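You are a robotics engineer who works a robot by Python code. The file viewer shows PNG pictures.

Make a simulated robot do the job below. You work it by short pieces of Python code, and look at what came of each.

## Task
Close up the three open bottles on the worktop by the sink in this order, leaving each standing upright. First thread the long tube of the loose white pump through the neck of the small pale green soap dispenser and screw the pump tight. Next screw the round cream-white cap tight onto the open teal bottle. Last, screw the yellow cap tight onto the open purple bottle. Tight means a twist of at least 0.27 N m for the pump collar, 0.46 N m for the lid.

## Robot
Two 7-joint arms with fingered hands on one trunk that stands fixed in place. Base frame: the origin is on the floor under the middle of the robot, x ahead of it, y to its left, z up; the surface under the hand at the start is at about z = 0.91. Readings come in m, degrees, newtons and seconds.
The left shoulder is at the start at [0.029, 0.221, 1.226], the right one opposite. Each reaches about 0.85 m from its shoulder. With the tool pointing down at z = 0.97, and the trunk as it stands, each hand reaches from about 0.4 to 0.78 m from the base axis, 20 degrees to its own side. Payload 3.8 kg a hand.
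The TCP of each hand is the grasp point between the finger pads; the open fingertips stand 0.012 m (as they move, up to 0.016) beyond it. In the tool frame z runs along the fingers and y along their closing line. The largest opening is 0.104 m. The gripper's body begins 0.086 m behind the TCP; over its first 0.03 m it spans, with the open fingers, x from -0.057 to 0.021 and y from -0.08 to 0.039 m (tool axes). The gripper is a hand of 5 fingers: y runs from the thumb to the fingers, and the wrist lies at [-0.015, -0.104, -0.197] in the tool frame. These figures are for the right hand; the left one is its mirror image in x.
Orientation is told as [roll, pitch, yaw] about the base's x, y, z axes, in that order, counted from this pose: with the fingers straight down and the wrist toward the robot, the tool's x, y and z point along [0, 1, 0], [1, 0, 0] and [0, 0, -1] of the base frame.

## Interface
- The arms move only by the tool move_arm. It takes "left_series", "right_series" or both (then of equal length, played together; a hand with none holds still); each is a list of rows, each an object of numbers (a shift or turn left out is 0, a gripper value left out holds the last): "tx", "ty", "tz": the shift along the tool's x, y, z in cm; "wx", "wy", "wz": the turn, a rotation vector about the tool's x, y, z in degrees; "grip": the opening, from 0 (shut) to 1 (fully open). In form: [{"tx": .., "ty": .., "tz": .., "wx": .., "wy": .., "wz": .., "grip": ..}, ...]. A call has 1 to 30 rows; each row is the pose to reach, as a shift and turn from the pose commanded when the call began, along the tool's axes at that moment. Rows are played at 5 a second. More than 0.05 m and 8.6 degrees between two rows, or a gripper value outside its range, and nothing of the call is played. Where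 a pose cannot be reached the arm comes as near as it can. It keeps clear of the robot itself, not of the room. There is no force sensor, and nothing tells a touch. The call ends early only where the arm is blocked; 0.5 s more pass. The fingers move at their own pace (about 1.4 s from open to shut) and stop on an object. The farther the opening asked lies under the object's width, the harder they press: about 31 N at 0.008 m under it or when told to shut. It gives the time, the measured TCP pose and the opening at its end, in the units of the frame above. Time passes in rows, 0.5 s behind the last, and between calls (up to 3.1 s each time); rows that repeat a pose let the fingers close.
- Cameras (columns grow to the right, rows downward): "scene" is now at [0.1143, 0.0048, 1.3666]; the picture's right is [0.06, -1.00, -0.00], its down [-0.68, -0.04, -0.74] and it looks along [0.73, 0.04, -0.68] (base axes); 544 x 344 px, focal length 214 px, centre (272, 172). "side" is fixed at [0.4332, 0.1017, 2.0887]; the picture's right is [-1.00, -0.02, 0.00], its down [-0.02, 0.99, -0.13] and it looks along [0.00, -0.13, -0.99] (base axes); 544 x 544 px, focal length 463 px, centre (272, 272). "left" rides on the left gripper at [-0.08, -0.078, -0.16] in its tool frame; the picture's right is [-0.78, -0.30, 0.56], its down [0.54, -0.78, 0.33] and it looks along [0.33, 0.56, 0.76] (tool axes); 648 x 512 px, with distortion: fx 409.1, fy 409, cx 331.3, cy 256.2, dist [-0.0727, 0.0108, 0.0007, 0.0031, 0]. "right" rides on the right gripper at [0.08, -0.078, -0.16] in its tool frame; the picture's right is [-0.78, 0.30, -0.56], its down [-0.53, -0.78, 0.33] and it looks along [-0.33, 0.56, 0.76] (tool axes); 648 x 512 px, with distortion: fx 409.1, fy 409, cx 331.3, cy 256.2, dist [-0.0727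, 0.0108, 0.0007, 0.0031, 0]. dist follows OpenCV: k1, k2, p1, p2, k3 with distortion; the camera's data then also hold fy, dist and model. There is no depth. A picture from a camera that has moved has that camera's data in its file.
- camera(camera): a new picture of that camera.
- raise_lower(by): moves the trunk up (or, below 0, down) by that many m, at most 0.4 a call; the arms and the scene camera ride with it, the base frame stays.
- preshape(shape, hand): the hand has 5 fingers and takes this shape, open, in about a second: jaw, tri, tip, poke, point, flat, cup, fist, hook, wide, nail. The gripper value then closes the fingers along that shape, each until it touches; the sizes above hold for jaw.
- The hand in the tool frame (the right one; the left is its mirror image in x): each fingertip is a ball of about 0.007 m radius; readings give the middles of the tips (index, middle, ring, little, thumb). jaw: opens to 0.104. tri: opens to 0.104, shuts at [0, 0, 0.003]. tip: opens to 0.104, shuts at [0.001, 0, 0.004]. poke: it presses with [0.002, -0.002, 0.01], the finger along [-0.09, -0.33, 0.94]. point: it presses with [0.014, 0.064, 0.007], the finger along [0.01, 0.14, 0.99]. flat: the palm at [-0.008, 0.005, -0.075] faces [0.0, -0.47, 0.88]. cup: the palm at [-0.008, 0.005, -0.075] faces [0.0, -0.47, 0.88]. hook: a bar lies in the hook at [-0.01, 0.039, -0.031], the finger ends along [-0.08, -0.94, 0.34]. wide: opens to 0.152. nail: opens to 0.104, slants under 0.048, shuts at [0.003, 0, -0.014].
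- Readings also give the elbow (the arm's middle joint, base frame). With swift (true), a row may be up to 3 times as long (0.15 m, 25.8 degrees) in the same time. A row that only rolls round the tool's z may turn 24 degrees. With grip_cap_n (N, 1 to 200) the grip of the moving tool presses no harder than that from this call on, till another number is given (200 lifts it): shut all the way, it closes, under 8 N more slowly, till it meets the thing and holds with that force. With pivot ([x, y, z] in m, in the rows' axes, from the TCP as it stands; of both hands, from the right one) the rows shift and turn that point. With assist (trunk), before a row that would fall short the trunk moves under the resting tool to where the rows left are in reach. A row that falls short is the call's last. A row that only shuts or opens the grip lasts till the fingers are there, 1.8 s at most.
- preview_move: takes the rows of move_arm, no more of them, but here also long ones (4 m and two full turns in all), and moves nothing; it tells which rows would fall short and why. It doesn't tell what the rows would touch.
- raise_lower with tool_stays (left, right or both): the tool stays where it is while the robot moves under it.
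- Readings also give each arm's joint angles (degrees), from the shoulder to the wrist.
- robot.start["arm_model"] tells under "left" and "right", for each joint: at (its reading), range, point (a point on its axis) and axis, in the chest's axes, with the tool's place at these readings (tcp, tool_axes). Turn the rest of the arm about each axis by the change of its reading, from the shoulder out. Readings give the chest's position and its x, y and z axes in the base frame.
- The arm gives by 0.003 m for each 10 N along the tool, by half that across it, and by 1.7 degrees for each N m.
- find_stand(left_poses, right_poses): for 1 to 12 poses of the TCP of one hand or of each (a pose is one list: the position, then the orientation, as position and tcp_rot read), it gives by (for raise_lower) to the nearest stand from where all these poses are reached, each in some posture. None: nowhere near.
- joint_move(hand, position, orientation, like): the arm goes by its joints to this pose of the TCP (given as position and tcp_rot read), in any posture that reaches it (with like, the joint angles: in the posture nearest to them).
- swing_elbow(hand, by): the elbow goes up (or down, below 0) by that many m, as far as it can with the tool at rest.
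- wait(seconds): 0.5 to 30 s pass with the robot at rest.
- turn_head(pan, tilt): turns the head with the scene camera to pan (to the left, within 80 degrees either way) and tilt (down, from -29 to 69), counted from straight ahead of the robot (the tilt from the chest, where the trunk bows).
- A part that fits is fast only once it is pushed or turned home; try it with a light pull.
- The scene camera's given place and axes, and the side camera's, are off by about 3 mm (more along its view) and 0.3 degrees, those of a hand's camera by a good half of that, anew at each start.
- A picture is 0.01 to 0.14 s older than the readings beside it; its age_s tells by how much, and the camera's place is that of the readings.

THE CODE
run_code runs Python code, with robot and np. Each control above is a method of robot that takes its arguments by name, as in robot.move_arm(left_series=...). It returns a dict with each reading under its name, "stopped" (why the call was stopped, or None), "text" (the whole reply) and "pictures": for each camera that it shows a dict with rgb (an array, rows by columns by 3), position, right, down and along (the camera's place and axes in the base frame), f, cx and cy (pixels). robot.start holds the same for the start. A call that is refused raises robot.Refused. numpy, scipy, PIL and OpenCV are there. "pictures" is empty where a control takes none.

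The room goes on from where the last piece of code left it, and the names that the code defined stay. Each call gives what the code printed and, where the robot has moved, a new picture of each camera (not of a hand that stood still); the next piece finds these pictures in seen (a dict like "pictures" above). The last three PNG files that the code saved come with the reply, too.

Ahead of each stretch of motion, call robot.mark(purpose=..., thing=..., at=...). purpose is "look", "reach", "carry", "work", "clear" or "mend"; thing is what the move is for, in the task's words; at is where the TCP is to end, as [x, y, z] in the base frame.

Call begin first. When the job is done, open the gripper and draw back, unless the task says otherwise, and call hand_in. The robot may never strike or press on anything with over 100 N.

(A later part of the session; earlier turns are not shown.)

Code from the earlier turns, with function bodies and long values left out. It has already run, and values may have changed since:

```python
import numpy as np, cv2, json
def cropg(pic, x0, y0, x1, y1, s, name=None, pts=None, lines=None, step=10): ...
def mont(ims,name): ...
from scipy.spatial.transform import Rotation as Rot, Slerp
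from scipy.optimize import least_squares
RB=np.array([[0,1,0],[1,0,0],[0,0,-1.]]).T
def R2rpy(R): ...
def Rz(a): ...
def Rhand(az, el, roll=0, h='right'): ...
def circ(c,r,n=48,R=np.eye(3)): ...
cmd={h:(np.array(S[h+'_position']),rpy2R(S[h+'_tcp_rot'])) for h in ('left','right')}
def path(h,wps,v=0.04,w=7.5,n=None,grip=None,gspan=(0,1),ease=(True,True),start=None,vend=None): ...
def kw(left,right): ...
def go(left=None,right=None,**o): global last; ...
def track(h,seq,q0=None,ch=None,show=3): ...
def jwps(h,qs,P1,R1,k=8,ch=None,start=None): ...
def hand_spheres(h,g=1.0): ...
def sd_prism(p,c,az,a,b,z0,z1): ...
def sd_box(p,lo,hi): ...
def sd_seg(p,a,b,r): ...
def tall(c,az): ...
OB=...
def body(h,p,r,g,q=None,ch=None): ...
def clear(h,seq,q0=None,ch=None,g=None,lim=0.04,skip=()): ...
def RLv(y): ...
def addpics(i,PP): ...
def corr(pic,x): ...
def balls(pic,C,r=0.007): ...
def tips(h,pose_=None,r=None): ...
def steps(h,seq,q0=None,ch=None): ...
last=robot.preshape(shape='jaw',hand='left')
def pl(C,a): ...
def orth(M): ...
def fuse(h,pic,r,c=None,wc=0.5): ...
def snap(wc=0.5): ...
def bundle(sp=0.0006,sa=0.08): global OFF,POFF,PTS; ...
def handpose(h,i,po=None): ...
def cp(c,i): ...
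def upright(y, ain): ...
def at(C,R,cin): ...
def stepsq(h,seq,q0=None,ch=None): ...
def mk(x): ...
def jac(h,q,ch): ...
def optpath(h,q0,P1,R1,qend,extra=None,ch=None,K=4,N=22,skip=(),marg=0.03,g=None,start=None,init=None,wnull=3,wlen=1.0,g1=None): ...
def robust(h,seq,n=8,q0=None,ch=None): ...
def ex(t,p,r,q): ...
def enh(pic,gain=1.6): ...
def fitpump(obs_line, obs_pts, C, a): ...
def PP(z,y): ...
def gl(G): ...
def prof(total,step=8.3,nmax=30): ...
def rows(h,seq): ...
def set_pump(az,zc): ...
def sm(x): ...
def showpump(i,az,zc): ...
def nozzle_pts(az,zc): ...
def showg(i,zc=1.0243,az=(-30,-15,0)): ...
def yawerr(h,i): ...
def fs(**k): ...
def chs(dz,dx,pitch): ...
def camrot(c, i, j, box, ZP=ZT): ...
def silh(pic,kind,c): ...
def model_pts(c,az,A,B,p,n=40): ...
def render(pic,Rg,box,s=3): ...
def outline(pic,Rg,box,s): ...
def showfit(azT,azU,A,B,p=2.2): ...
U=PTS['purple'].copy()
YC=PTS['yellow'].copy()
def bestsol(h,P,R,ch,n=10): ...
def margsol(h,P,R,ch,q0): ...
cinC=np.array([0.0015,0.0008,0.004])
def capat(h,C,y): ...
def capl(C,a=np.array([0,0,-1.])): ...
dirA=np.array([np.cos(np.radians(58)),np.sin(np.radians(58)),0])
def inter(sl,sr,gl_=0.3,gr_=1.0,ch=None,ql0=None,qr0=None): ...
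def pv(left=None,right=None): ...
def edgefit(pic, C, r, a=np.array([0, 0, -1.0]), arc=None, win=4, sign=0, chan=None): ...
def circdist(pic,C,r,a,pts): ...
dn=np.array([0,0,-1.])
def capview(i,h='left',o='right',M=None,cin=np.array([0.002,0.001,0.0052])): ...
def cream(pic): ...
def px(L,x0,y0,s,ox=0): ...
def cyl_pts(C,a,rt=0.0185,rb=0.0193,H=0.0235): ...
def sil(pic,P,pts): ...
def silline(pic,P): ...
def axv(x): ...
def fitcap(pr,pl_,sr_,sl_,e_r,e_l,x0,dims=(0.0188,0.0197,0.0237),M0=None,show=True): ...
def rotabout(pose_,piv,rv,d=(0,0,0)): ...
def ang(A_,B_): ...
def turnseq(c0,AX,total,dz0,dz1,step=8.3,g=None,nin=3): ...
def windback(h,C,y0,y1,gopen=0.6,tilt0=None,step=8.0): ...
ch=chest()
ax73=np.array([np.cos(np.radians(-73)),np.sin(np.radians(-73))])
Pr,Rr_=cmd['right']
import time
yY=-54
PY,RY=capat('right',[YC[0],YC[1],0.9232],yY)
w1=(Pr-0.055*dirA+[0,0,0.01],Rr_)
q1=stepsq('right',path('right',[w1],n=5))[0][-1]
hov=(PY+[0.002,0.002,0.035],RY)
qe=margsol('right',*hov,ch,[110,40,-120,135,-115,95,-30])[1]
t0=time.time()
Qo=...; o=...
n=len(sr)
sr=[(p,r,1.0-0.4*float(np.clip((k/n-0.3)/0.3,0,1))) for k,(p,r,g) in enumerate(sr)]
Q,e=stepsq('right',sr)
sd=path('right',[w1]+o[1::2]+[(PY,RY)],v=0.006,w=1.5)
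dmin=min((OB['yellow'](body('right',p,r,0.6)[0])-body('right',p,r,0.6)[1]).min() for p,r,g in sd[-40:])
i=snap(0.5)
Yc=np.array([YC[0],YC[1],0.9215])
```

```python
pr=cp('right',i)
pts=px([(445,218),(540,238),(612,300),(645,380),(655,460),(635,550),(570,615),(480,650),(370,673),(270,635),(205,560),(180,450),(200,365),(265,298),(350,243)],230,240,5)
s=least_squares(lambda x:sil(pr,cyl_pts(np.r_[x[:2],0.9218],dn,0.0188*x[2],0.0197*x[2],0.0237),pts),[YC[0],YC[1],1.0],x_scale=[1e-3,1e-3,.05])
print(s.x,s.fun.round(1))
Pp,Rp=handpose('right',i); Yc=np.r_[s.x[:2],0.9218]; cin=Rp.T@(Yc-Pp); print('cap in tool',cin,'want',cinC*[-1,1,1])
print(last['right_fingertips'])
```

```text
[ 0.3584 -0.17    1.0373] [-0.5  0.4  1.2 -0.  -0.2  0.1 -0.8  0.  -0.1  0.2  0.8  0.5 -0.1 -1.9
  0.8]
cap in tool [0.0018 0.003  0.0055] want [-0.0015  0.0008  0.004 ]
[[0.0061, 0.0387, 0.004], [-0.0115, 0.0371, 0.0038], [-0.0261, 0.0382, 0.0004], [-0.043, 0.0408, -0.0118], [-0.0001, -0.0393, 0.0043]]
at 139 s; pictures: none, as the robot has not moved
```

```python
P,R=cmd['right']; P2=P+R@np.array([0.0036,0.0016,0.0])
robot.mark(purpose='reach',thing='yellow cap',at=P2.round(3).tolist())
go(right=[((P+P2)/2,R,0.56),(P2,R,0.5),(P2,R,0.42),(P2,R,0.34),(P2,R,0.25)])
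print(last['right_fingertips'])
i=snap(0.5); pr=cp('right',i)
Pp,Rp=handpose('right',i); Cc=Pp+Rp@np.array([-0.002,0.001,0.0052]); print(Cc)
cropg(enh(pr,1.4),250,260,400,400,6,'a.png',lines=[silline(pr,cyl_pts(Cc,Rp[:,2],0.0192,0.0201,0.0239))],step=20);
```

```text
t 141.0 stopped None chest [-0.0108, -0.0004, 1.2308] [0.9979, 0.0, -0.0645]
left [0.5817 0.3393 1.2384] [0.0, -0.1, -29.7] open 0.0737 err mm [0.3 0.9 0.7] deg [-0.05 -0.09  0.3 ] q [126.4, 55.8, -104.0, 69.1, 112.7, -73.2, -16.5] elbow [0.1929, 0.4464, 1.3236]
right [ 0.3573 -0.1681  0.9282] [0.2, 0.1, -53.8] open 0.0297 err mm [-2.8 -0.6  1. ] deg [ 0.2 -0.1  0.2] q [106.3, 40.3, -122.5, 132.9, -119.7, 97.1, -31.0] elbow [0.2635, -0.3918, 1.2654]
right joints allow a turn about the tool's z of: [240.0, -100.0]
[[0.0062, 0.0258, 0.0041], [-0.0106, 0.0272, 0.0033], [-0.0267, 0.0199, -0.0008], [-0.0429, 0.0219, -0.012], [0.0014, -0.0192, 0.0022]]
snap 39 {'left': array([-0.1,  0.1, -0.1]), 'right': array([-1.1, -0.6,  0.7])}
[ 0.358  -0.17    0.9227]
at 141 s; pictures: scene, right, side, a.png
```

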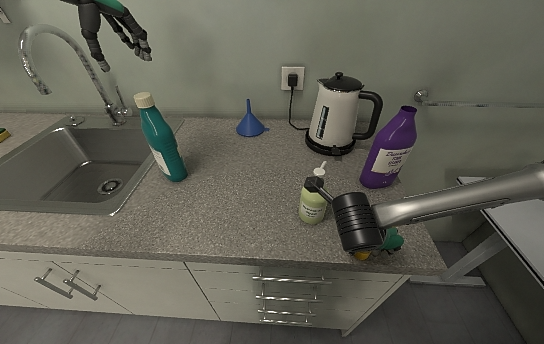

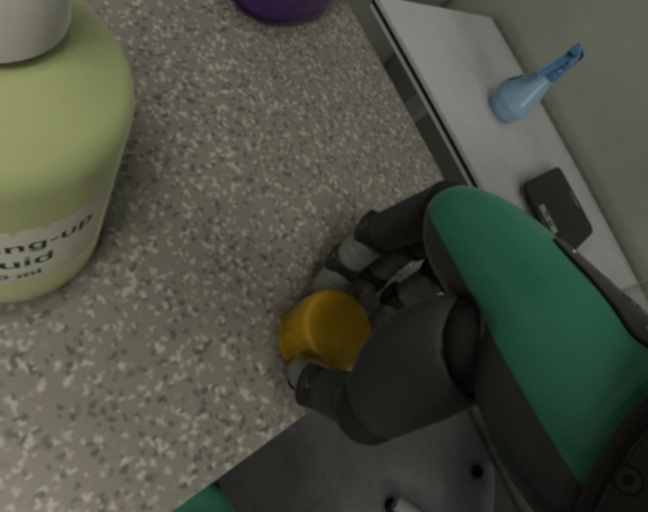

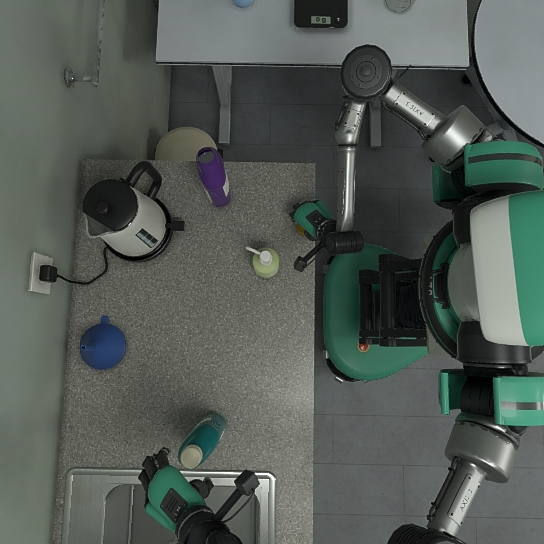

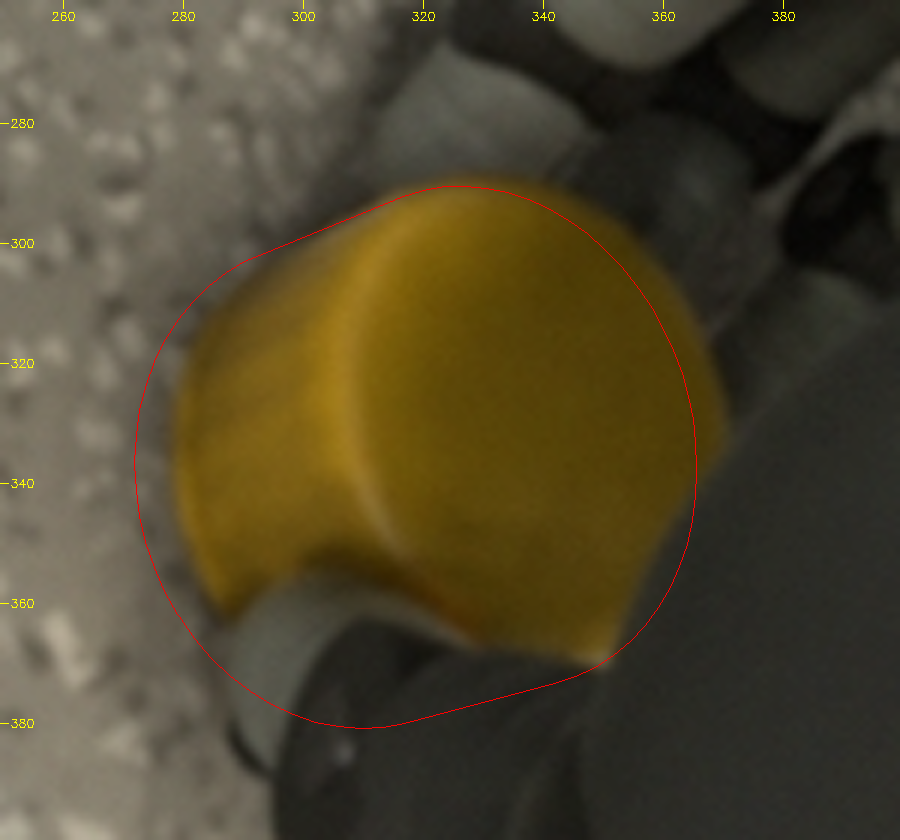

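```python
pts=px([(480,174),(570,190),(650,250),(705,345),(728,425),(400,192),(310,235),(235,290),(190,360),(172,460),(185,545),(215,605),(600,668)],250,260,6)
for free in (0,1):
    def f(x):
        a=Rp@(np.r_[x[2:4]*free,1]/np.linalg.norm(np.r_[x[2:4]*free,1]))
        return np.r_[sil(pr,cyl_pts(Pp+Rp@np.r_[x[:2],0.0055],a,0.0192,0.0201,0.0239),pts),x[2:4]*5]
    s=least_squares(f,[-0.002,0.001,0,0],x_scale=[1e-3,1e-3,.05,.05]); print(s.x.round(4),s.fun.round(1))
cinY=np.array([s.x[0],s.x[1],0.0055])
azP,elP=-69,30
RHu=Rhand(azP,elP,h='left'); PHu=np.r_[U[:2]-0.007*ax73,1.043]
dU=np.array([np.cos(np.radians(-71)),np.sin(np.radians(-71)),0])
preU=(PHu-0.095*dU+[0,0,0.075],Rhand(azP,elP+3,h='left'))
m=margsol('left',*preU,ch,[64,-8,-73,70,1,-55,131]); print(m)
w,rad,nm=body('left',*preU,1.0,m[1],ch); print({k:(round(float((f_(w)-rad).min()),3),nm[(f_(w)-rad).argmin()]) for k,f_ in OB.items() if k in('pump','purple','kettle','green')})
Pl0,Rl0=cmd['left']; SLl=Slerp([0,1],Rot.from_matrix([Rl0,preU[1]]))
sl=path('left',[(np.array([0.565,0.17,1.235]),SLl(0.4).as_matrix()),(np.array([0.54,-0.04,1.19]),SLl(0.82).as_matrix()),preU],v=0.032,w=5.5,grip=1.0,gspan=(0.3,0.8))
Q,e=stepsq('left',sl); print(len(sl),e,np.abs(np.diff(Q,axis=0)).max().round(0)); print(Q.round(0)[::3],Q[-1].round(0))
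clear('left',sl,lim=0.08)
print(pv(sl,None))
```

```text
[-0.0045  0.0037  0.      0.    ] [ 0.3  0.5  0.4 -0.2  0.5  1.3  0.3 -0.8 -0.5  0.1  0.7  0.6  1.   0.
  0. ]
[-0.0043  0.0036 -0.0646  0.0451] [ 0.3  0.6  0.3 -0.3  0.4  0.8  0.5 -0.4 -0.3 -0.1  0.5  0.5  1.2 -0.3
  0.2]
(33.0, array([ 67.,  10., -66.,  98.,  16., -67., 120.]), 0.0)
{'green': (0.096, 'palm'), 'purple': (0.063, 'thumb'), 'kettle': (0.085, 'tip'), 'pump': (0.06, 'palm')}
20 8.8432826745022e-05 15.0
[[ 126.   56. -104.   69.  113.  -73.  -16.]
 [ 127.   57. -104.   77.  113.  -68.   -2.]
 [ 128.   57. -106.   91.  109.  -56.   25.]
 [ 129.   54. -109.  102.   98.  -45.   58.]
 [ 130.   45. -114.  111.   74.  -37.  102.]
 [ 122.   32. -110.  110.   51.  -43.  137.]
 [ 111.   17. -108.  101.   36.  -50.  155.]] [ 108.   13. -107.   98.   34.  -51.  158.]
left clearances {'teal': (0.066, 0, 'tip'), 'pump': (0.06, 19, 'palm'), 'purple': (0.063, 19, 'thumb')} q end [ 108.   13. -107.   98.   34.  -51.  158.]
['every row is in reach']
at 141 s; pictures: scene, side
```

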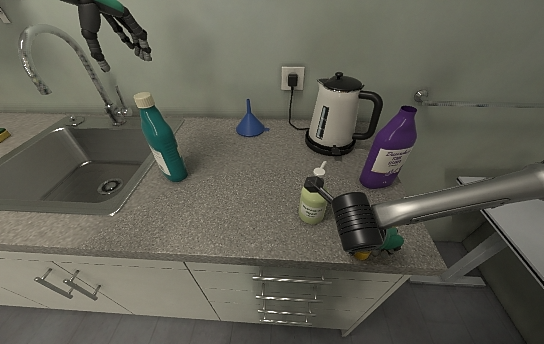

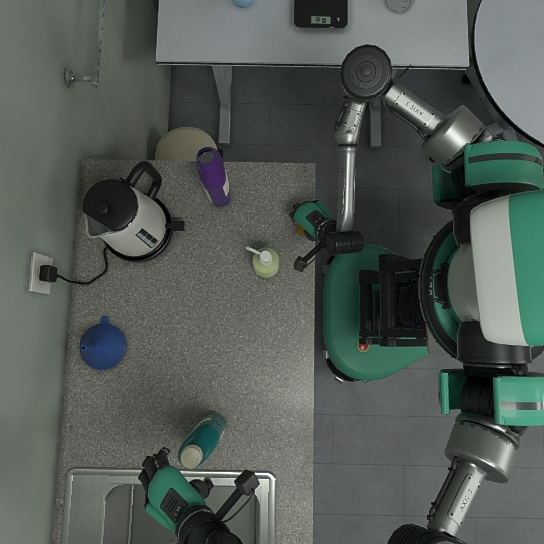

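```python
OB.pop('yellow',None)
Pr,Rr_=cmd['right']
yU=14
hovU=at([U[0],U[1],1.195],Rz(yU)@RB,cinY)
w1=(Pr+[0.003,-0.002,0.03],Rr_)
SLr=Slerp([0,1],Rot.from_matrix([Rr_,hovU[1]]))
for wp in ([([0.40,-0.20,1.05],0.12),([0.465,-0.235,1.16],0.45),([0.535,-0.262,1.205],0.8)],[([0.41,-0.215,1.04],0.12),([0.47,-0.245,1.16],0.45),([0.535,-0.265,1.205],0.8)]):
    sr=path('right',[w1]+[(np.array(p),SLr(t).as_matrix()) for p,t in wp]+[hovU],v=0.028,w=5.5)
    Q,e=stepsq('right',sr); print(len(sr),e,np.abs(np.diff(Q,axis=0)).max().round(0)); print(Q.round(0)[::2],Q[-1].round(0))
    clear('right',sr,g=0.35,lim=0.08,skip=('top',)); print('cap to purple',min((OB['purple']((p+r@cinY)[None])[0]-0.023).round(3) for p,r,g in sr))
    print(pv(None,sr))
```

```text
19 0.00010990725875038919 10.0
[[ 106.   40. -122.  133. -120.   97.  -31.]
 [ 109.   41. -121.  133. -117.   98.  -33.]
 [ 115.   47. -117.  135. -112.   99.  -42.]
 [ 122.   53. -115.  134. -110.   98.  -57.]
 [ 127.   58. -112.  130. -108.   95.  -73.]
 [ 130.   61. -109.  124. -105.   91.  -92.]
 [ 131.   62. -107.  116. -102.   85. -110.]
 [ 131.   62. -105.  107.  -97.   78. -128.]
 [ 128.   60. -104.   97.  -92.   72. -146.]
 [ 124.   57. -103.   89.  -86.   68. -160.]] [ 124.   57. -103.   87.  -85.   68. -162.]
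right clearances {'green': (0.068, 0, 'cam'), 'pump': (0.047, 0, 'cam'), 'purple': (0.031, 18, 'tip')} q end [ 124.   57. -103.   87.  -85.   68. -162.]
cap to purple 0.014
['every row is in reach']
20 0.00010113403727451171 9.0
[[ 106.   40. -122.  133. -120.   97.  -31.]
 [ 109.   41. -121.  133. -117.   98.  -33.]
 [ 115.   47. -118.  134. -113.   99.  -42.]
 [ 121.   54. -117.  133. -113.   96.  -57.]
 [ 126.   59. -115.  130. -111.   94.  -72.]
 [ 130.   62. -112.  125. -107.   91.  -88.]
 [ 132.   63. -109.  119. -104.   86. -105.]
 [ 132.   63. -107.  110.  -99.   80. -122.]
 [ 130.   61. -106.  101.  -94.   74. -139.]
 [ 126.   58. -104.   92.  -88.   69. -155.]
 [ 124.   56. -104.   87.  -85.   67. -162.]] [ 124.   56. -104.   87.  -85.   67. -162.]
right clearances {'green': (0.068, 0, 'cam'), 'pump': (0.047, 0, 'cam'), 'purple': (0.031, 19, 'tip')} q end [ 124.   56. -104.   87.  -85.   67. -162.]
cap to purple 0.014
['every row is in reach']
at 141 s; pictures: scene, side
```

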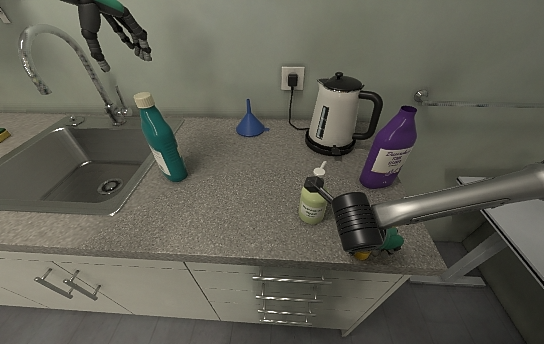

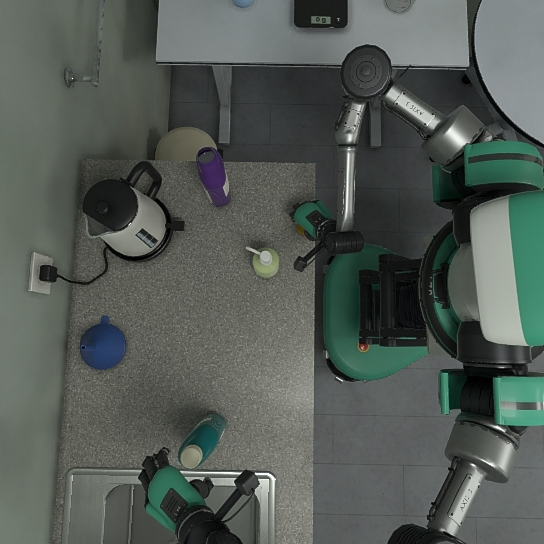

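```python
cinY=np.array([-0.0045,0.0037,0.0055])
hovU=at([U[0],U[1],1.2],Rz(yU)@RB,cinY)
sr=path('right',[w1]+[(np.array(p),SLr(t).as_matrix()) for p,t in [([0.41,-0.215,1.04],0.12),([0.47,-0.245,1.165],0.45),([0.535,-0.265,1.21],0.8)]]+[hovU],v=0.028,w=5.5)
midU=(PHu-0.055*dU+[0,0,0.025],RHu)
sl2=path('left',[midU,(PHu,RHu)],v=0.02,w=3,start=preU)
print(len(sl),len(sl2),len(sr))
Ql,Qr=inter(sl,sr,1.0,0.3)
Q,e=stepsq('left',sl2,Ql[-1]); print(Q.round(0),e)
clear('left',sl2,q0=Ql[-1],g=1.0,lim=0.08)
inter(sl2,[sr[-1]],1.0,0.3,ql0=Ql[-1],qr0=Qr[-1])
r=robot.preview_move(**kw((sl+sl2)[:30],sr)); print(r['text'])
# the strokes
st=[(*at([U[0],U[1],1.151],Rz(y)@RB,cinY),None) for y in np.arange(14,-101,-8.)]
Q2,e=stepsq('right',[(*at([U[0],U[1],1.17],Rz(14)@RB,cinY),None)]+st,Qr[-1]); print(Q2.round(0)[::2],Q2[-1].round(0),e)
inter([sl2[-1]],st,0.5,0.3,ql0=Q[-1],qr0=Q2[1])
clear('right',st,q0=Q2[1],g=0.6,lim=0.1);
```

```text
20 9 20
hand to hand (0.075, 16, 'cam', 'cam') steps 15.0 9.0 err 0.0001 0.0001 [ 108.   13. -107.   98.   34.  -51.  158.] [ 125.   56. -103.   87.  -84.   68. -163.]
[[ 108.   13. -107.   98.   34.  -51.  158.]
 [ 108.   12. -108.   97.   33.  -51.  159.]
 [ 106.   11. -108.   96.   30.  -51.  161.]
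 [ 104.    9. -108.   94.   27.  -51.  163.]
 [ 101.    7. -109.   90.   24.  -50.  164.]
 [  99.    4. -109.   86.   23.  -49.  165.]
 [  98.    0. -109.   81.   23.  -48.  165.]
 [  96.   -4. -109.   76.   23.  -47.  164.]
 [  95.   -6. -109.   72.   24.  -46.  164.]
 [  95.   -7. -109.   71.   24.  -45.  163.]] 6.341310040595869e-05
left clearances {'purple': (0.006, 8, 'knuck'), 'pump': (0.02, 4, 'palm'), 'green': (0.054, 4, 'palm'), 'kettle': (0.068, 8, 'tip')} q end [  95.   -7. -109.   71.   24.  -45.  163.]
hand to hand (0.079, 8, 'cam', 'thumb') steps 5.0 0.0 err 0.0001 0.0001 [  95.   -7. -109.   71.   24.  -45.  163.] [ 125.   56. -103.   87.  -84.   68. -163.]
every row is in reach
left fingertips at the last pose, as now bent (base frame): [[0.623, -0.258, 1.047], [0.619, -0.25, 1.033], [0.615, -0.239, 1.02], [0.609, -0.223, 1.014], [0.54, -0.286, 1.043]]
right fingertips at the last pose, as now bent (base frame): [[0.599, -0.26, 1.201], [0.605, -0.276, 1.201], [0.602, -0.293, 1.205], [0.608, -0.308, 1.217], [0.558, -0.275, 1.203]]
[[ 125.   56. -103.   87.  -84.   68. -163.]
 [ 121.   59. -106.   91.  -88.   63. -160.]
 [ 124.   56. -109.   94.  -97.   67. -138.]
 [ 125.   52. -111.   94. -103.   74. -119.]
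 [ 126.   47. -112.   92. -105.   82. -103.]
 [ 125.   41. -113.   87. -104.   90.  -89.]
 [ 123.   35. -114.   79. -101.   98.  -78.]
 [ 121.   28. -114.   69.  -98.  106.  -67.]
 [ 118.   22. -114.   57.  -94.  113.  -59.]] [ 118.   22. -114.   57.  -94.  113.  -59.] 2.0077107593791567e-05
hand to hand (0.057, 5, 'cam', 'thumb') steps 0.0 11.0 err 0.0001 0.0 [  95.   -7. -109.   71.   24.  -45.  163.] [ 118.   22. -114.   57.  -94.  113.  -59.]
right clearances {'purple': (0.009, 14, 'tip'), 'kettle': (0.081, 0, 'fing')} q end [ 118.   22. -114.   57.  -94.  113.  -59.]
at 141 s; pictures: scene, side
```

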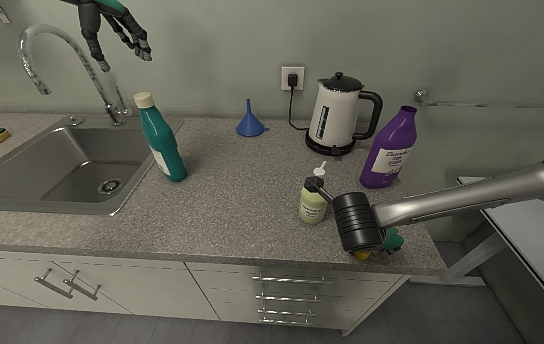

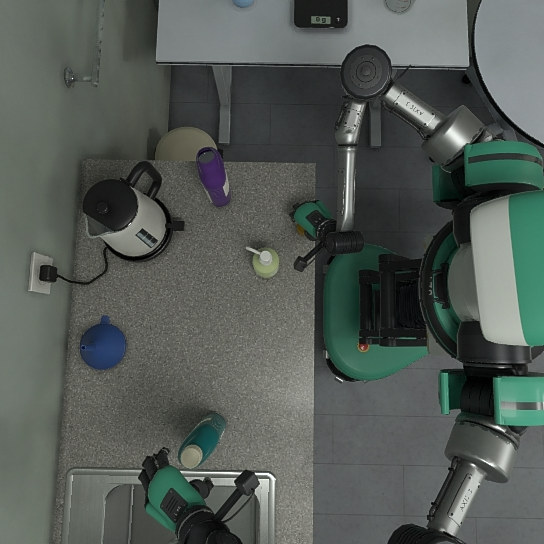

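```python
robot.mark(purpose='carry',thing='yellow cap',at=hovU[0].round(3).tolist())
go(left=sl,right=sr)
i=snap(0.5)
pl_,pr=cp('left',i),cp('right',i)
Pp,Rp=handpose('right',i); Cc=Pp+Rp@cinY
L=[circ(U,0.0166)]
a_=cropg(enh(pl_,1.3),280,120,648,512,2,lines=L+capl(Cc,Rp[:,2]),step=50)
b_=cropg(enh(pr,1.3),100,220,420,512,3,lines=L+capl(Cc,Rp[:,2]),step=50)
mont([a_,b_],'a.png')
```

```text
t 146.1 stopped None chest [-0.0114, 0.0004, 1.232] [0.998, 0.0, -0.063]
left [ 0.5494 -0.1774  1.119 ] [-56.9, 0.2, 21.1] open 0.0965 err mm [0.3 0.7 1. ] deg [0.02 0.22 0.1 ] q [102.1, 13.9, -101.0, 97.4, 32.1, -54.5, 152.2] elbow [0.3164, 0.2637, 1.2681]
right [ 0.5773 -0.272   1.2049] [-0.1, 0.0, 13.8] open 0.0314 err mm [-0.1 -0.8 -0.6] deg [-0.1  -0.02 -0.2 ] q [124.9, 56.4, -104.1, 87.3, -84.5, 67.4, -162.2] elbow [0.1911, -0.4502, 1.3223]
left joints allow a turn about the tool's z of: [70.0, -90.0]
right joints allow a turn about the tool's z of: [130.0, 0.0]
snap 40 {'left': array([0.1, 0.1, 0.2]), 'right': array([-0.1, -0.1, -0.5])}
at 146 s; pictures: scene, right, left, side, a.png
```

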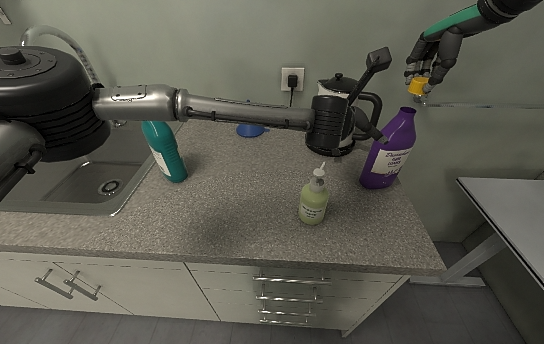

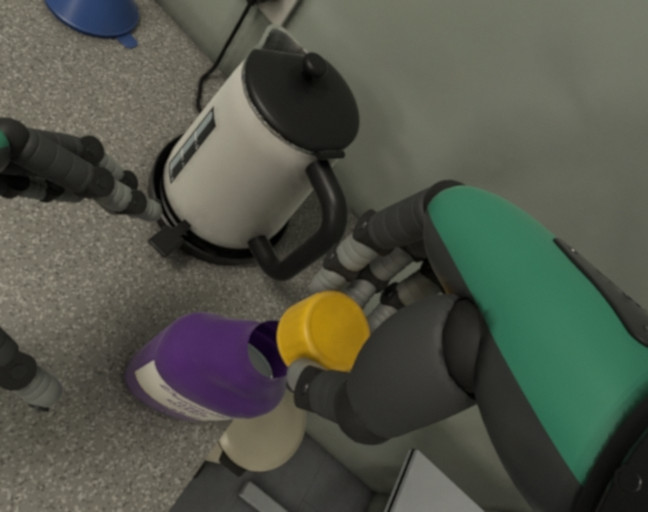

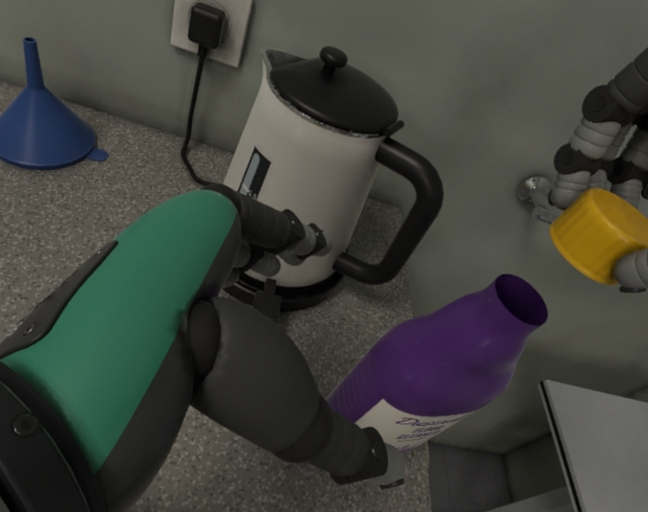

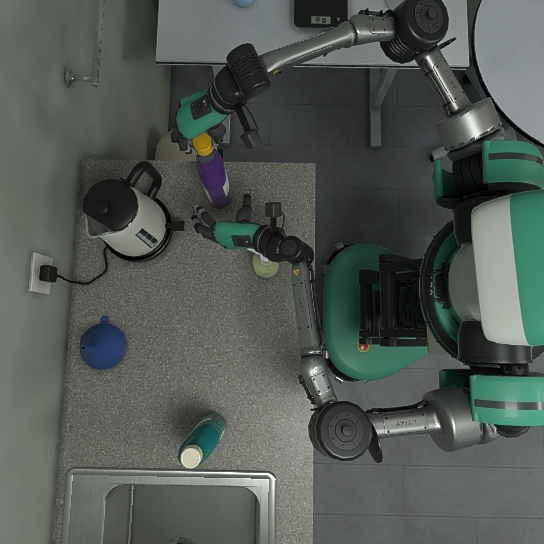

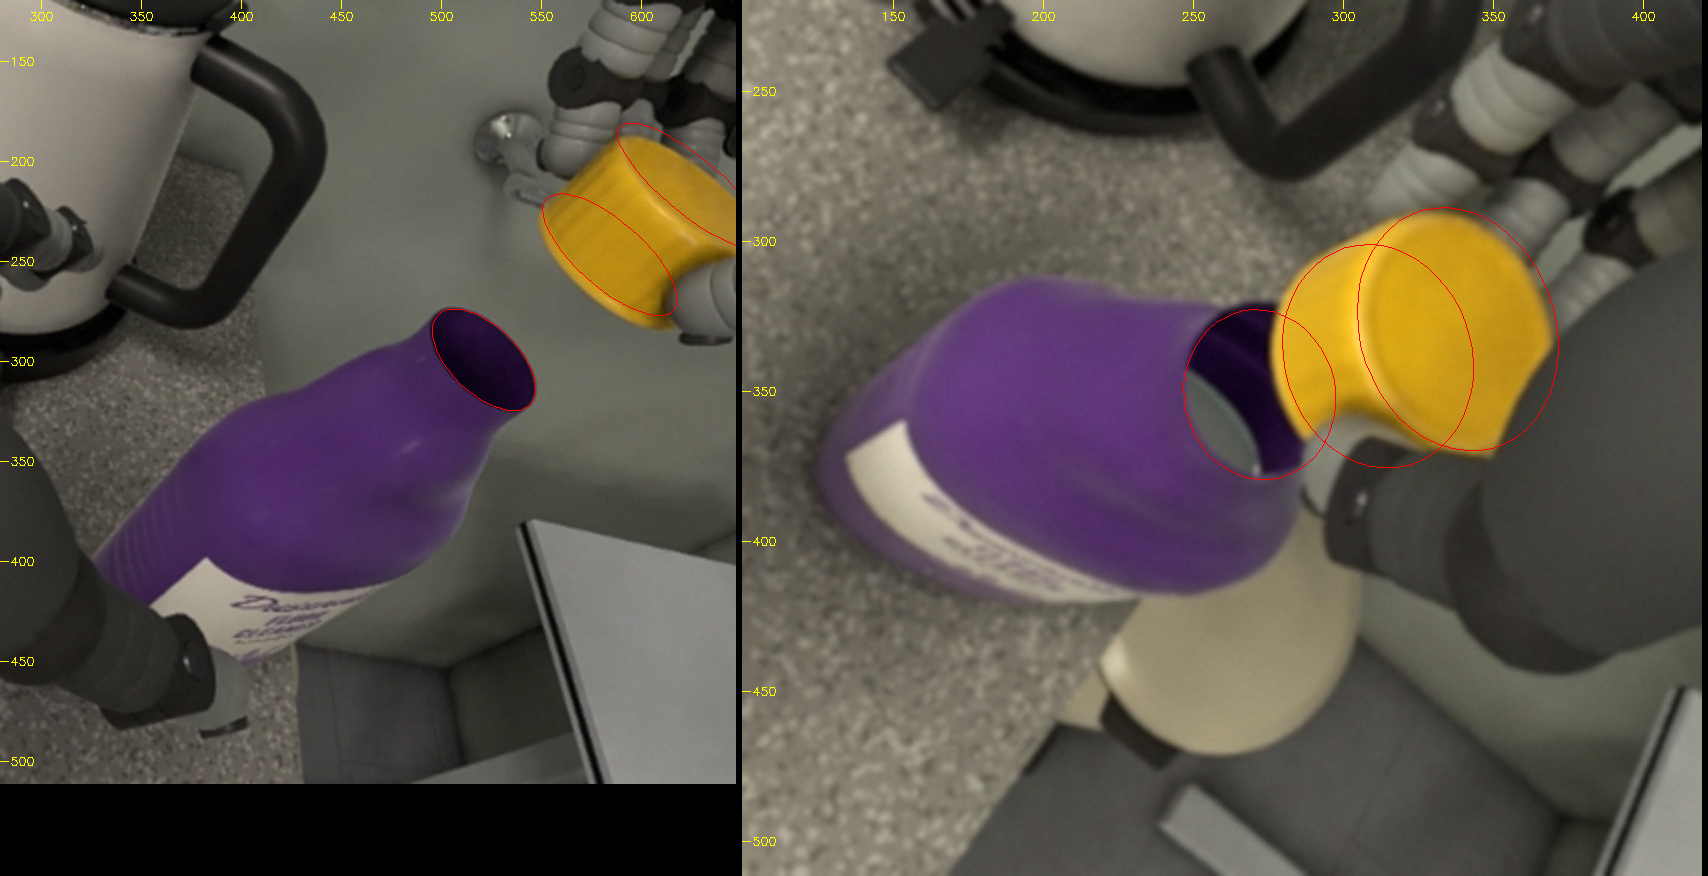

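```python
def sect(c,az,z,A=0.051,B=0.031,p=2.5):
    t=np.linspace(0,2*np.pi,73); x=A*np.sign(np.cos(t))*np.abs(np.cos(t))**(2/p); y=B*np.sign(np.sin(t))*np.abs(np.sin(t))**(2/p)
    return np.c_[x,y,0*t]@Rz(az).T+[c[0],c[1],z]
L=[sect(U,-73,z) for z in (0.915,1.0,1.055)]
mont([cropg(enh(pl_,1.3),280,250,600,512,3,lines=L,step=50),cropg(enh(pr,1.3),100,280,320,460,4,lines=L,step=50)],'a.png')
midU=(PHu-0.05*dU+[0,0,0.036],Rhand(azP,elP+3,h='left'))
sl2=path('left',[midU,(PHu,RHu)],v=0.018,w=3)
Q,e=stepsq('left',sl2); print(Q.round(0)[::2],e)
clear('left',path('left',[midU,(PHu,RHu)],v=0.006,w=3),g=1.0,lim=0.08); inter(sl2,[(*cmd['right'],None)],1.0,0.3); print(pv(sl2,None))
```

```text
[[ 102.   14. -101.   97.   32.  -54.  152.]
 [ 101.   12. -101.   95.   31.  -54.  153.]
 [  98.    7. -102.   89.   29.  -53.  154.]
 [  95.    2. -103.   82.   27.  -51.  155.]
 [  92.   -3. -104.   74.   23.  -48.  157.]
 [  90.   -6. -104.   71.   21.  -47.  158.]] 0.0001665133422073216
left clearances {'purple': (0.006, 22, 'knuck'), 'pump': (0.036, 14, 'palm'), 'kettle': (0.068, 22, 'tip'), 'green': (0.068, 22, 'wrist')} q end [  90.   -6. -104.   71.   21.  -47.  158.]
hand to hand (0.078, 0, 'cam', 'cam') steps 4.0 1.0 err 0.0002 0.0 [  90.   -6. -104.   71.   21.  -47.  158.] [ 125.   56. -104.   87.  -84.   68. -163.]
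['every row is in reach']
at 148 s; pictures: scene, side, a.png
```

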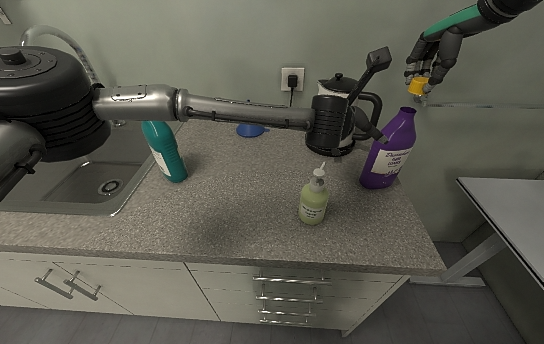

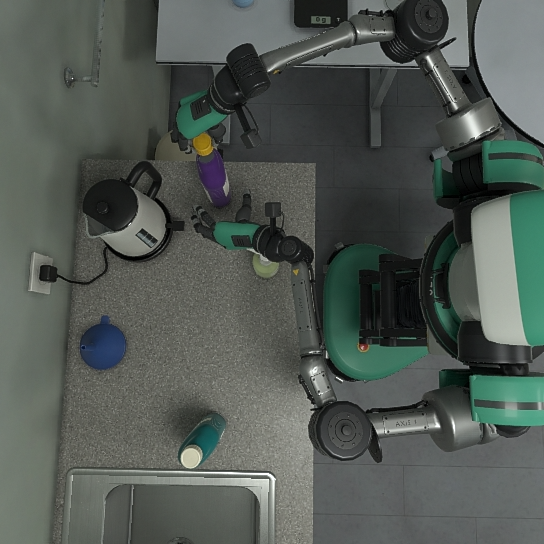

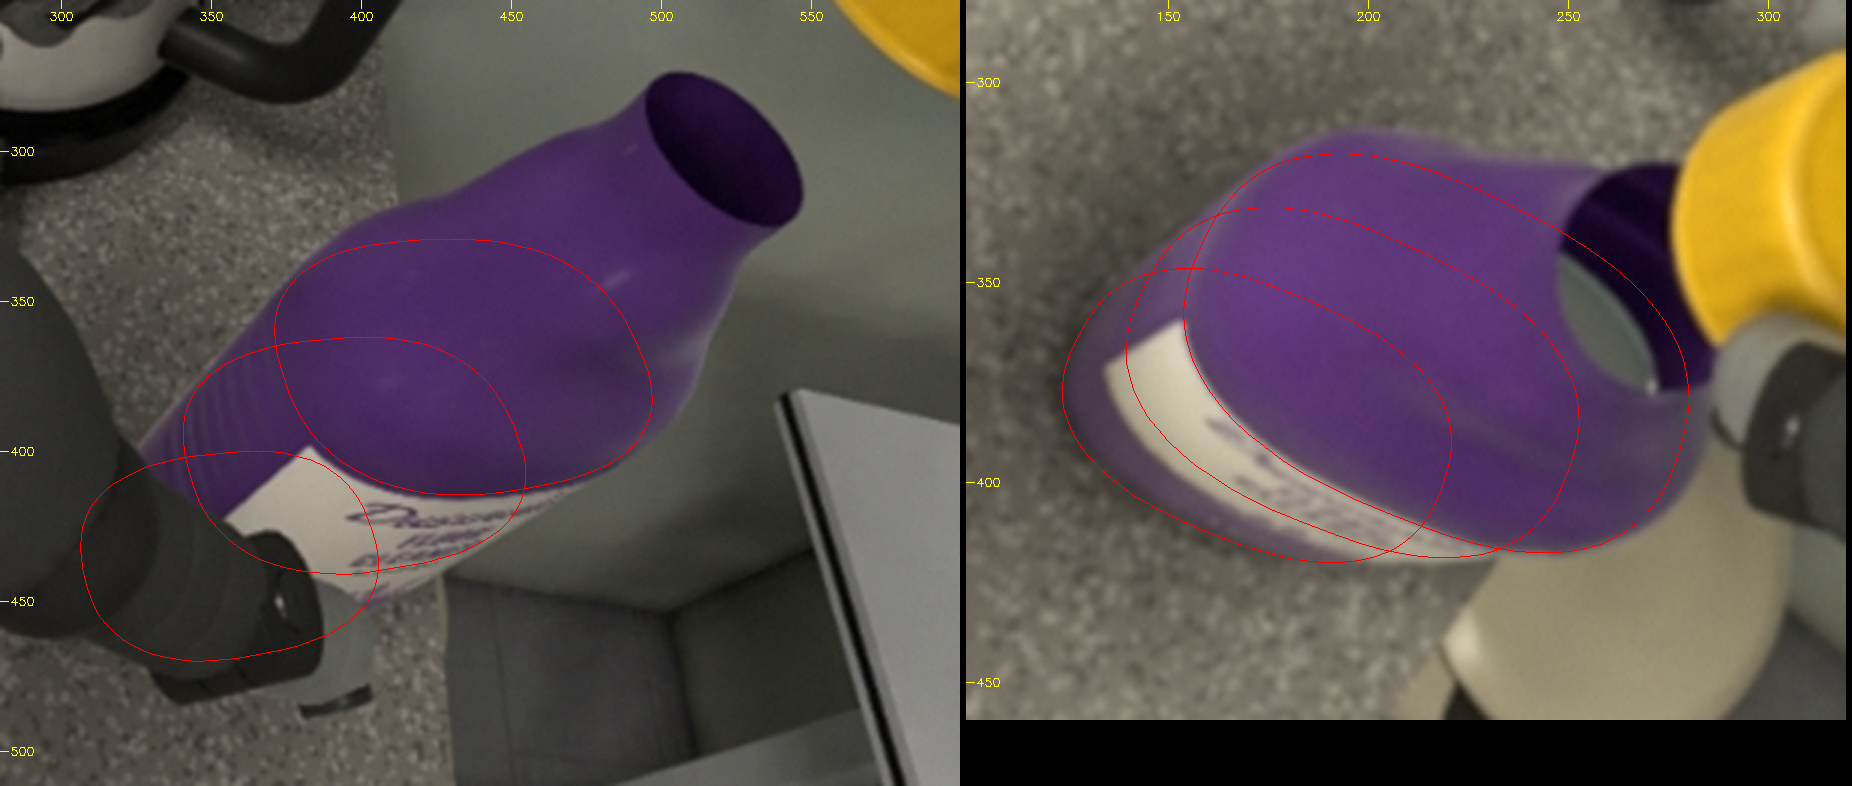

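```python
PHu=np.r_[U[:2]-0.010*ax73,1.042]
sl2=path('left',[midU,(PHu,RHu)],v=0.018,w=3)
robot.mark(purpose='reach',thing='purple bottle',at=PHu.round(3).tolist())
go(left=sl2)
i=snap(0.5)
pl_,pr=cp('left',i),cp('right',i)
L=[circ(U,0.0166)]
mont([cropg(enh(pl_,1.3),200,0,648,512,2,lines=L,step=50),cropg(enh(pr,1.3),0,220,420,512,2,lines=L,step=50)],'a.png')
```

```text
t 150.6 stopped None chest [-0.0107, -0.0001, 1.229] [0.9979, 0.0, -0.0654]
left [ 0.5786 -0.2641  1.0426] [-60.0, 0.2, 21.2] open 0.0965 err mm [-0.5  1.   0.6] deg [-0.07  0.19  0.2 ] q [80.7, -3.4, -91.3, 72.1, 15.2, -50.3, 146.1] elbow [0.3111, 0.1756, 1.1589]
right [ 0.5774 -0.272   1.205 ] [-0.1, 0.0, 13.8] open 0.0314 err mm [ 0.  -0.8 -0.5] deg [-0.1  -0.02 -0.2 ] q [125.2, 56.3, -103.9, 87.1, -84.3, 67.8, -162.3] elbow [0.1921, -0.4481, 1.3167]
left joints allow a turn about the tool's z of: [60.0, -80.0]
snap 41 {'left': array([-0.3, -0.1,  0.3]), 'right': array([-0.1, -0. , -0.5])}
at 151 s; pictures: scene, left, side, a.png
```

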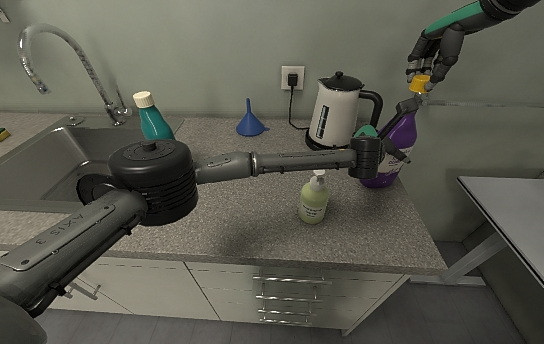

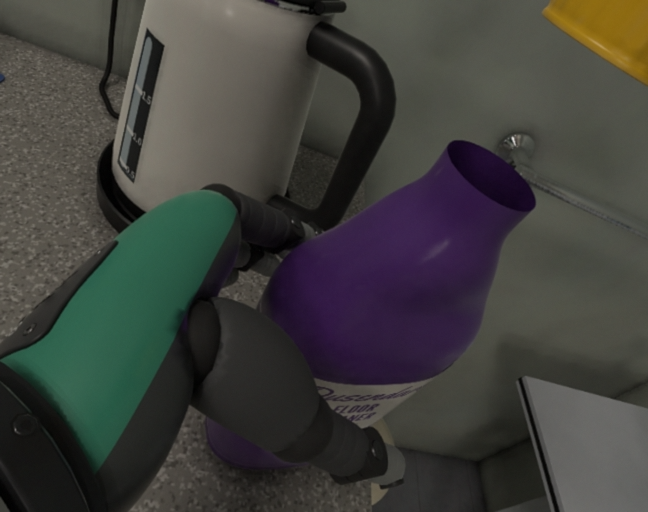

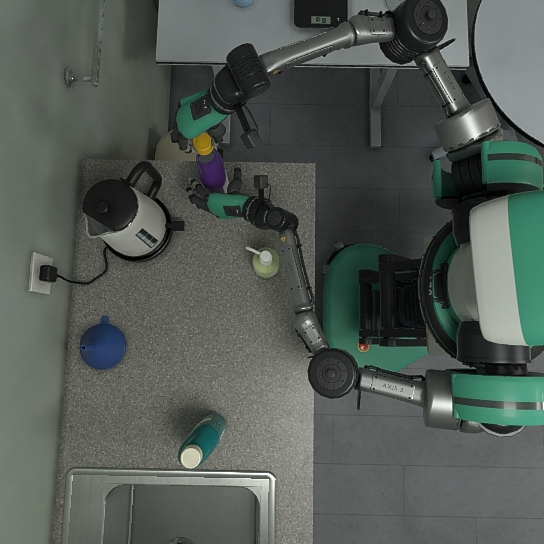

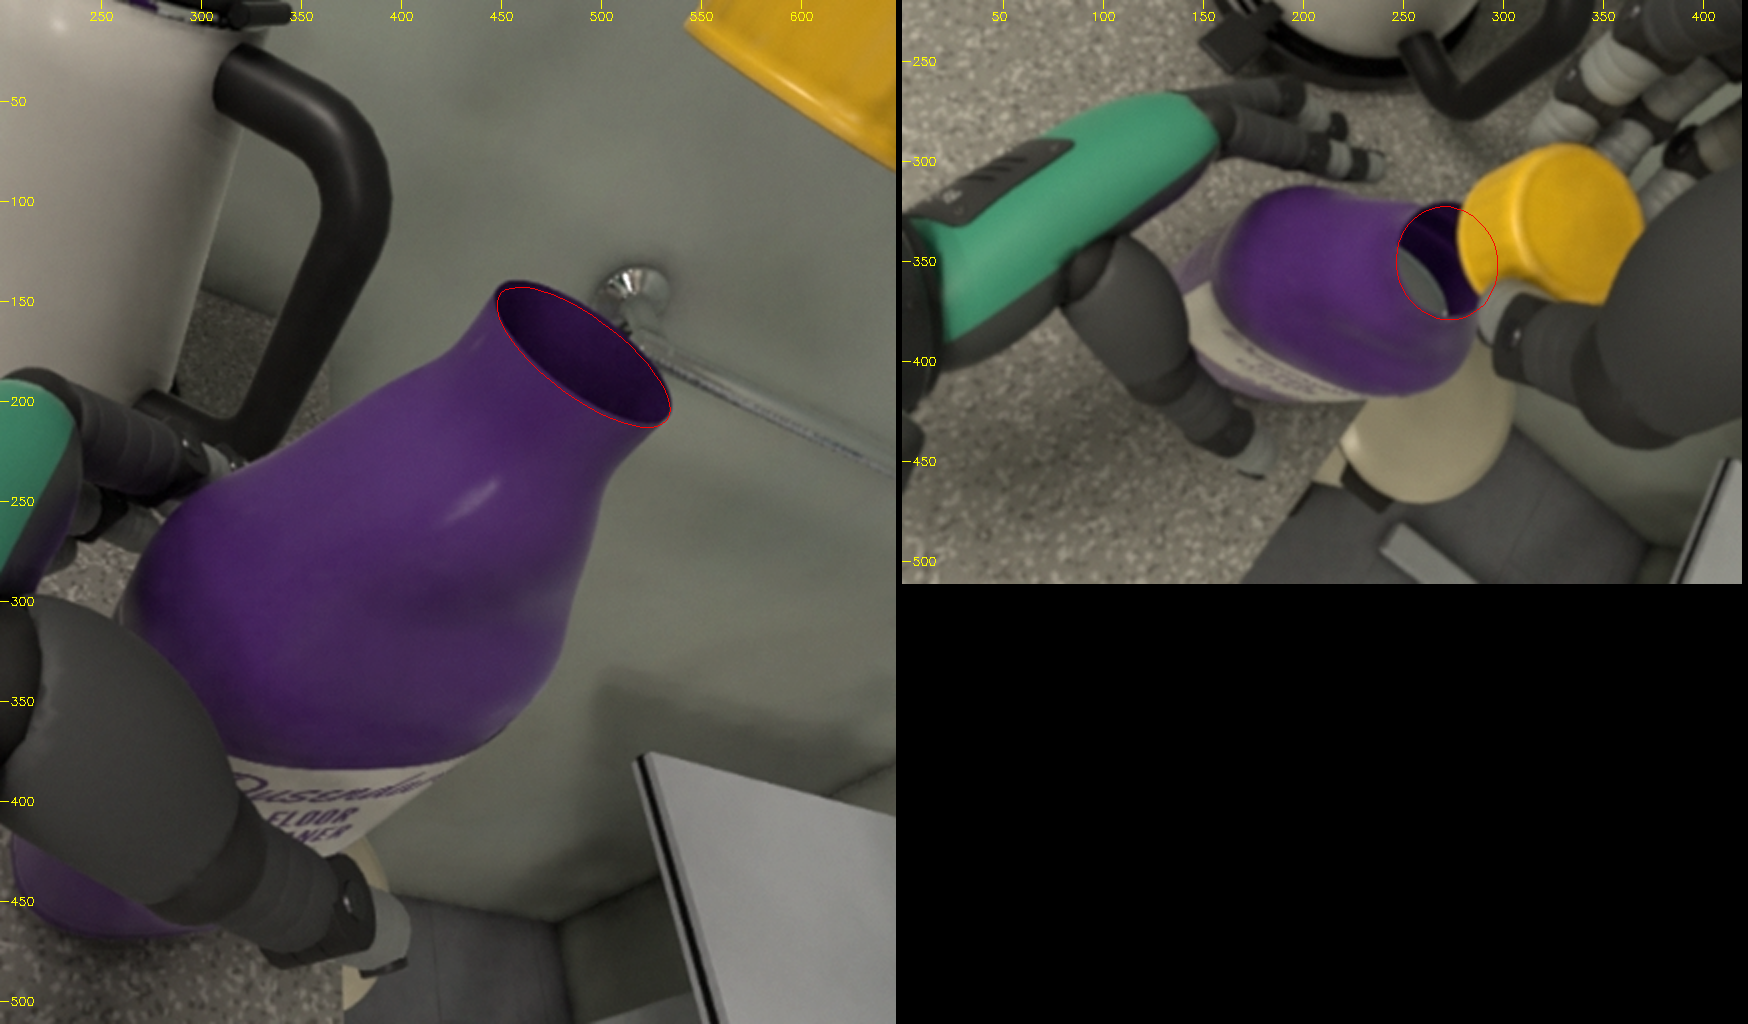

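```python
P,R=cmd['left']
tgt=at([U[0],U[1],1.179],Rz(yU)@RB,cinY)
gl_s=(0.88,0.78,0.69,0.61,0.53,0.45,0.37)
robot.mark(purpose='carry',thing='yellow cap',at=tgt[0].round(3).tolist())
go(left=[(P,R,g) for g in gl_s],right=path('right',[tgt],n=7))
print(last['left_fingertips'],last['right_fingertips'])
i=snap(0.4)
pl_,pr=cp('left',i),cp('right',i)
a_=cropg(enh(pl_,1.5),425,0,648,225,4,step=20)
b_=cropg(enh(pr,1.3),245,275,390,395,7,step=10)
mont([a_,b_],'a.png'); print(a_.shape)
```

```text
t 153.0 stopped None chest [-0.0107, -0.0001, 1.229] [0.9979, 0.0, -0.0654]
left [ 0.5784 -0.2642  1.0427] [-60.0, 0.1, 21.1] open 0.0487 err mm [-0.7  0.9  0.7] deg [-0.04  0.09  0.1 ] q [80.7, -3.4, -91.3, 72.2, 15.0, -50.3, 146.2] elbow [0.3111, 0.1756, 1.1589]
right [ 0.5771 -0.272   1.184 ] [-0.1, 0.0, 13.8] open 0.0313 err mm [-0.3 -0.8 -0.5] deg [-0.1  -0.02 -0.2 ] q [123.6, 57.7, -104.5, 89.4, -85.9, 65.8, -161.3] elbow [0.1895, -0.4517, 1.3105]
left joints allow a turn about the tool's z of: [60.0, -80.0]
right joints allow a turn about the tool's z of: [130.0, 0.0]
[[-0.0058, 0.0353, 0.0042], [0.0114, 0.035, 0.0035], [0.0272, 0.0357, 0.0007], [0.0442, 0.0299, -0.0124], [0.0, -0.0338, 0.0019]] [[0.005, 0.0245, 0.004], [-0.011, 0.026, 0.0037], [-0.0267, 0.0199, -0.0008], [-0.0429, 0.0219, -0.012], [0.0001, -0.021, 0.0036]]
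snap 42 {'left': array([-0.4,  0.3,  0.4]), 'right': array([-0.8, -0.4, -0.2])}
(900, 892, 3)
at 153 s; pictures: scene, right, left, side, a.png
```

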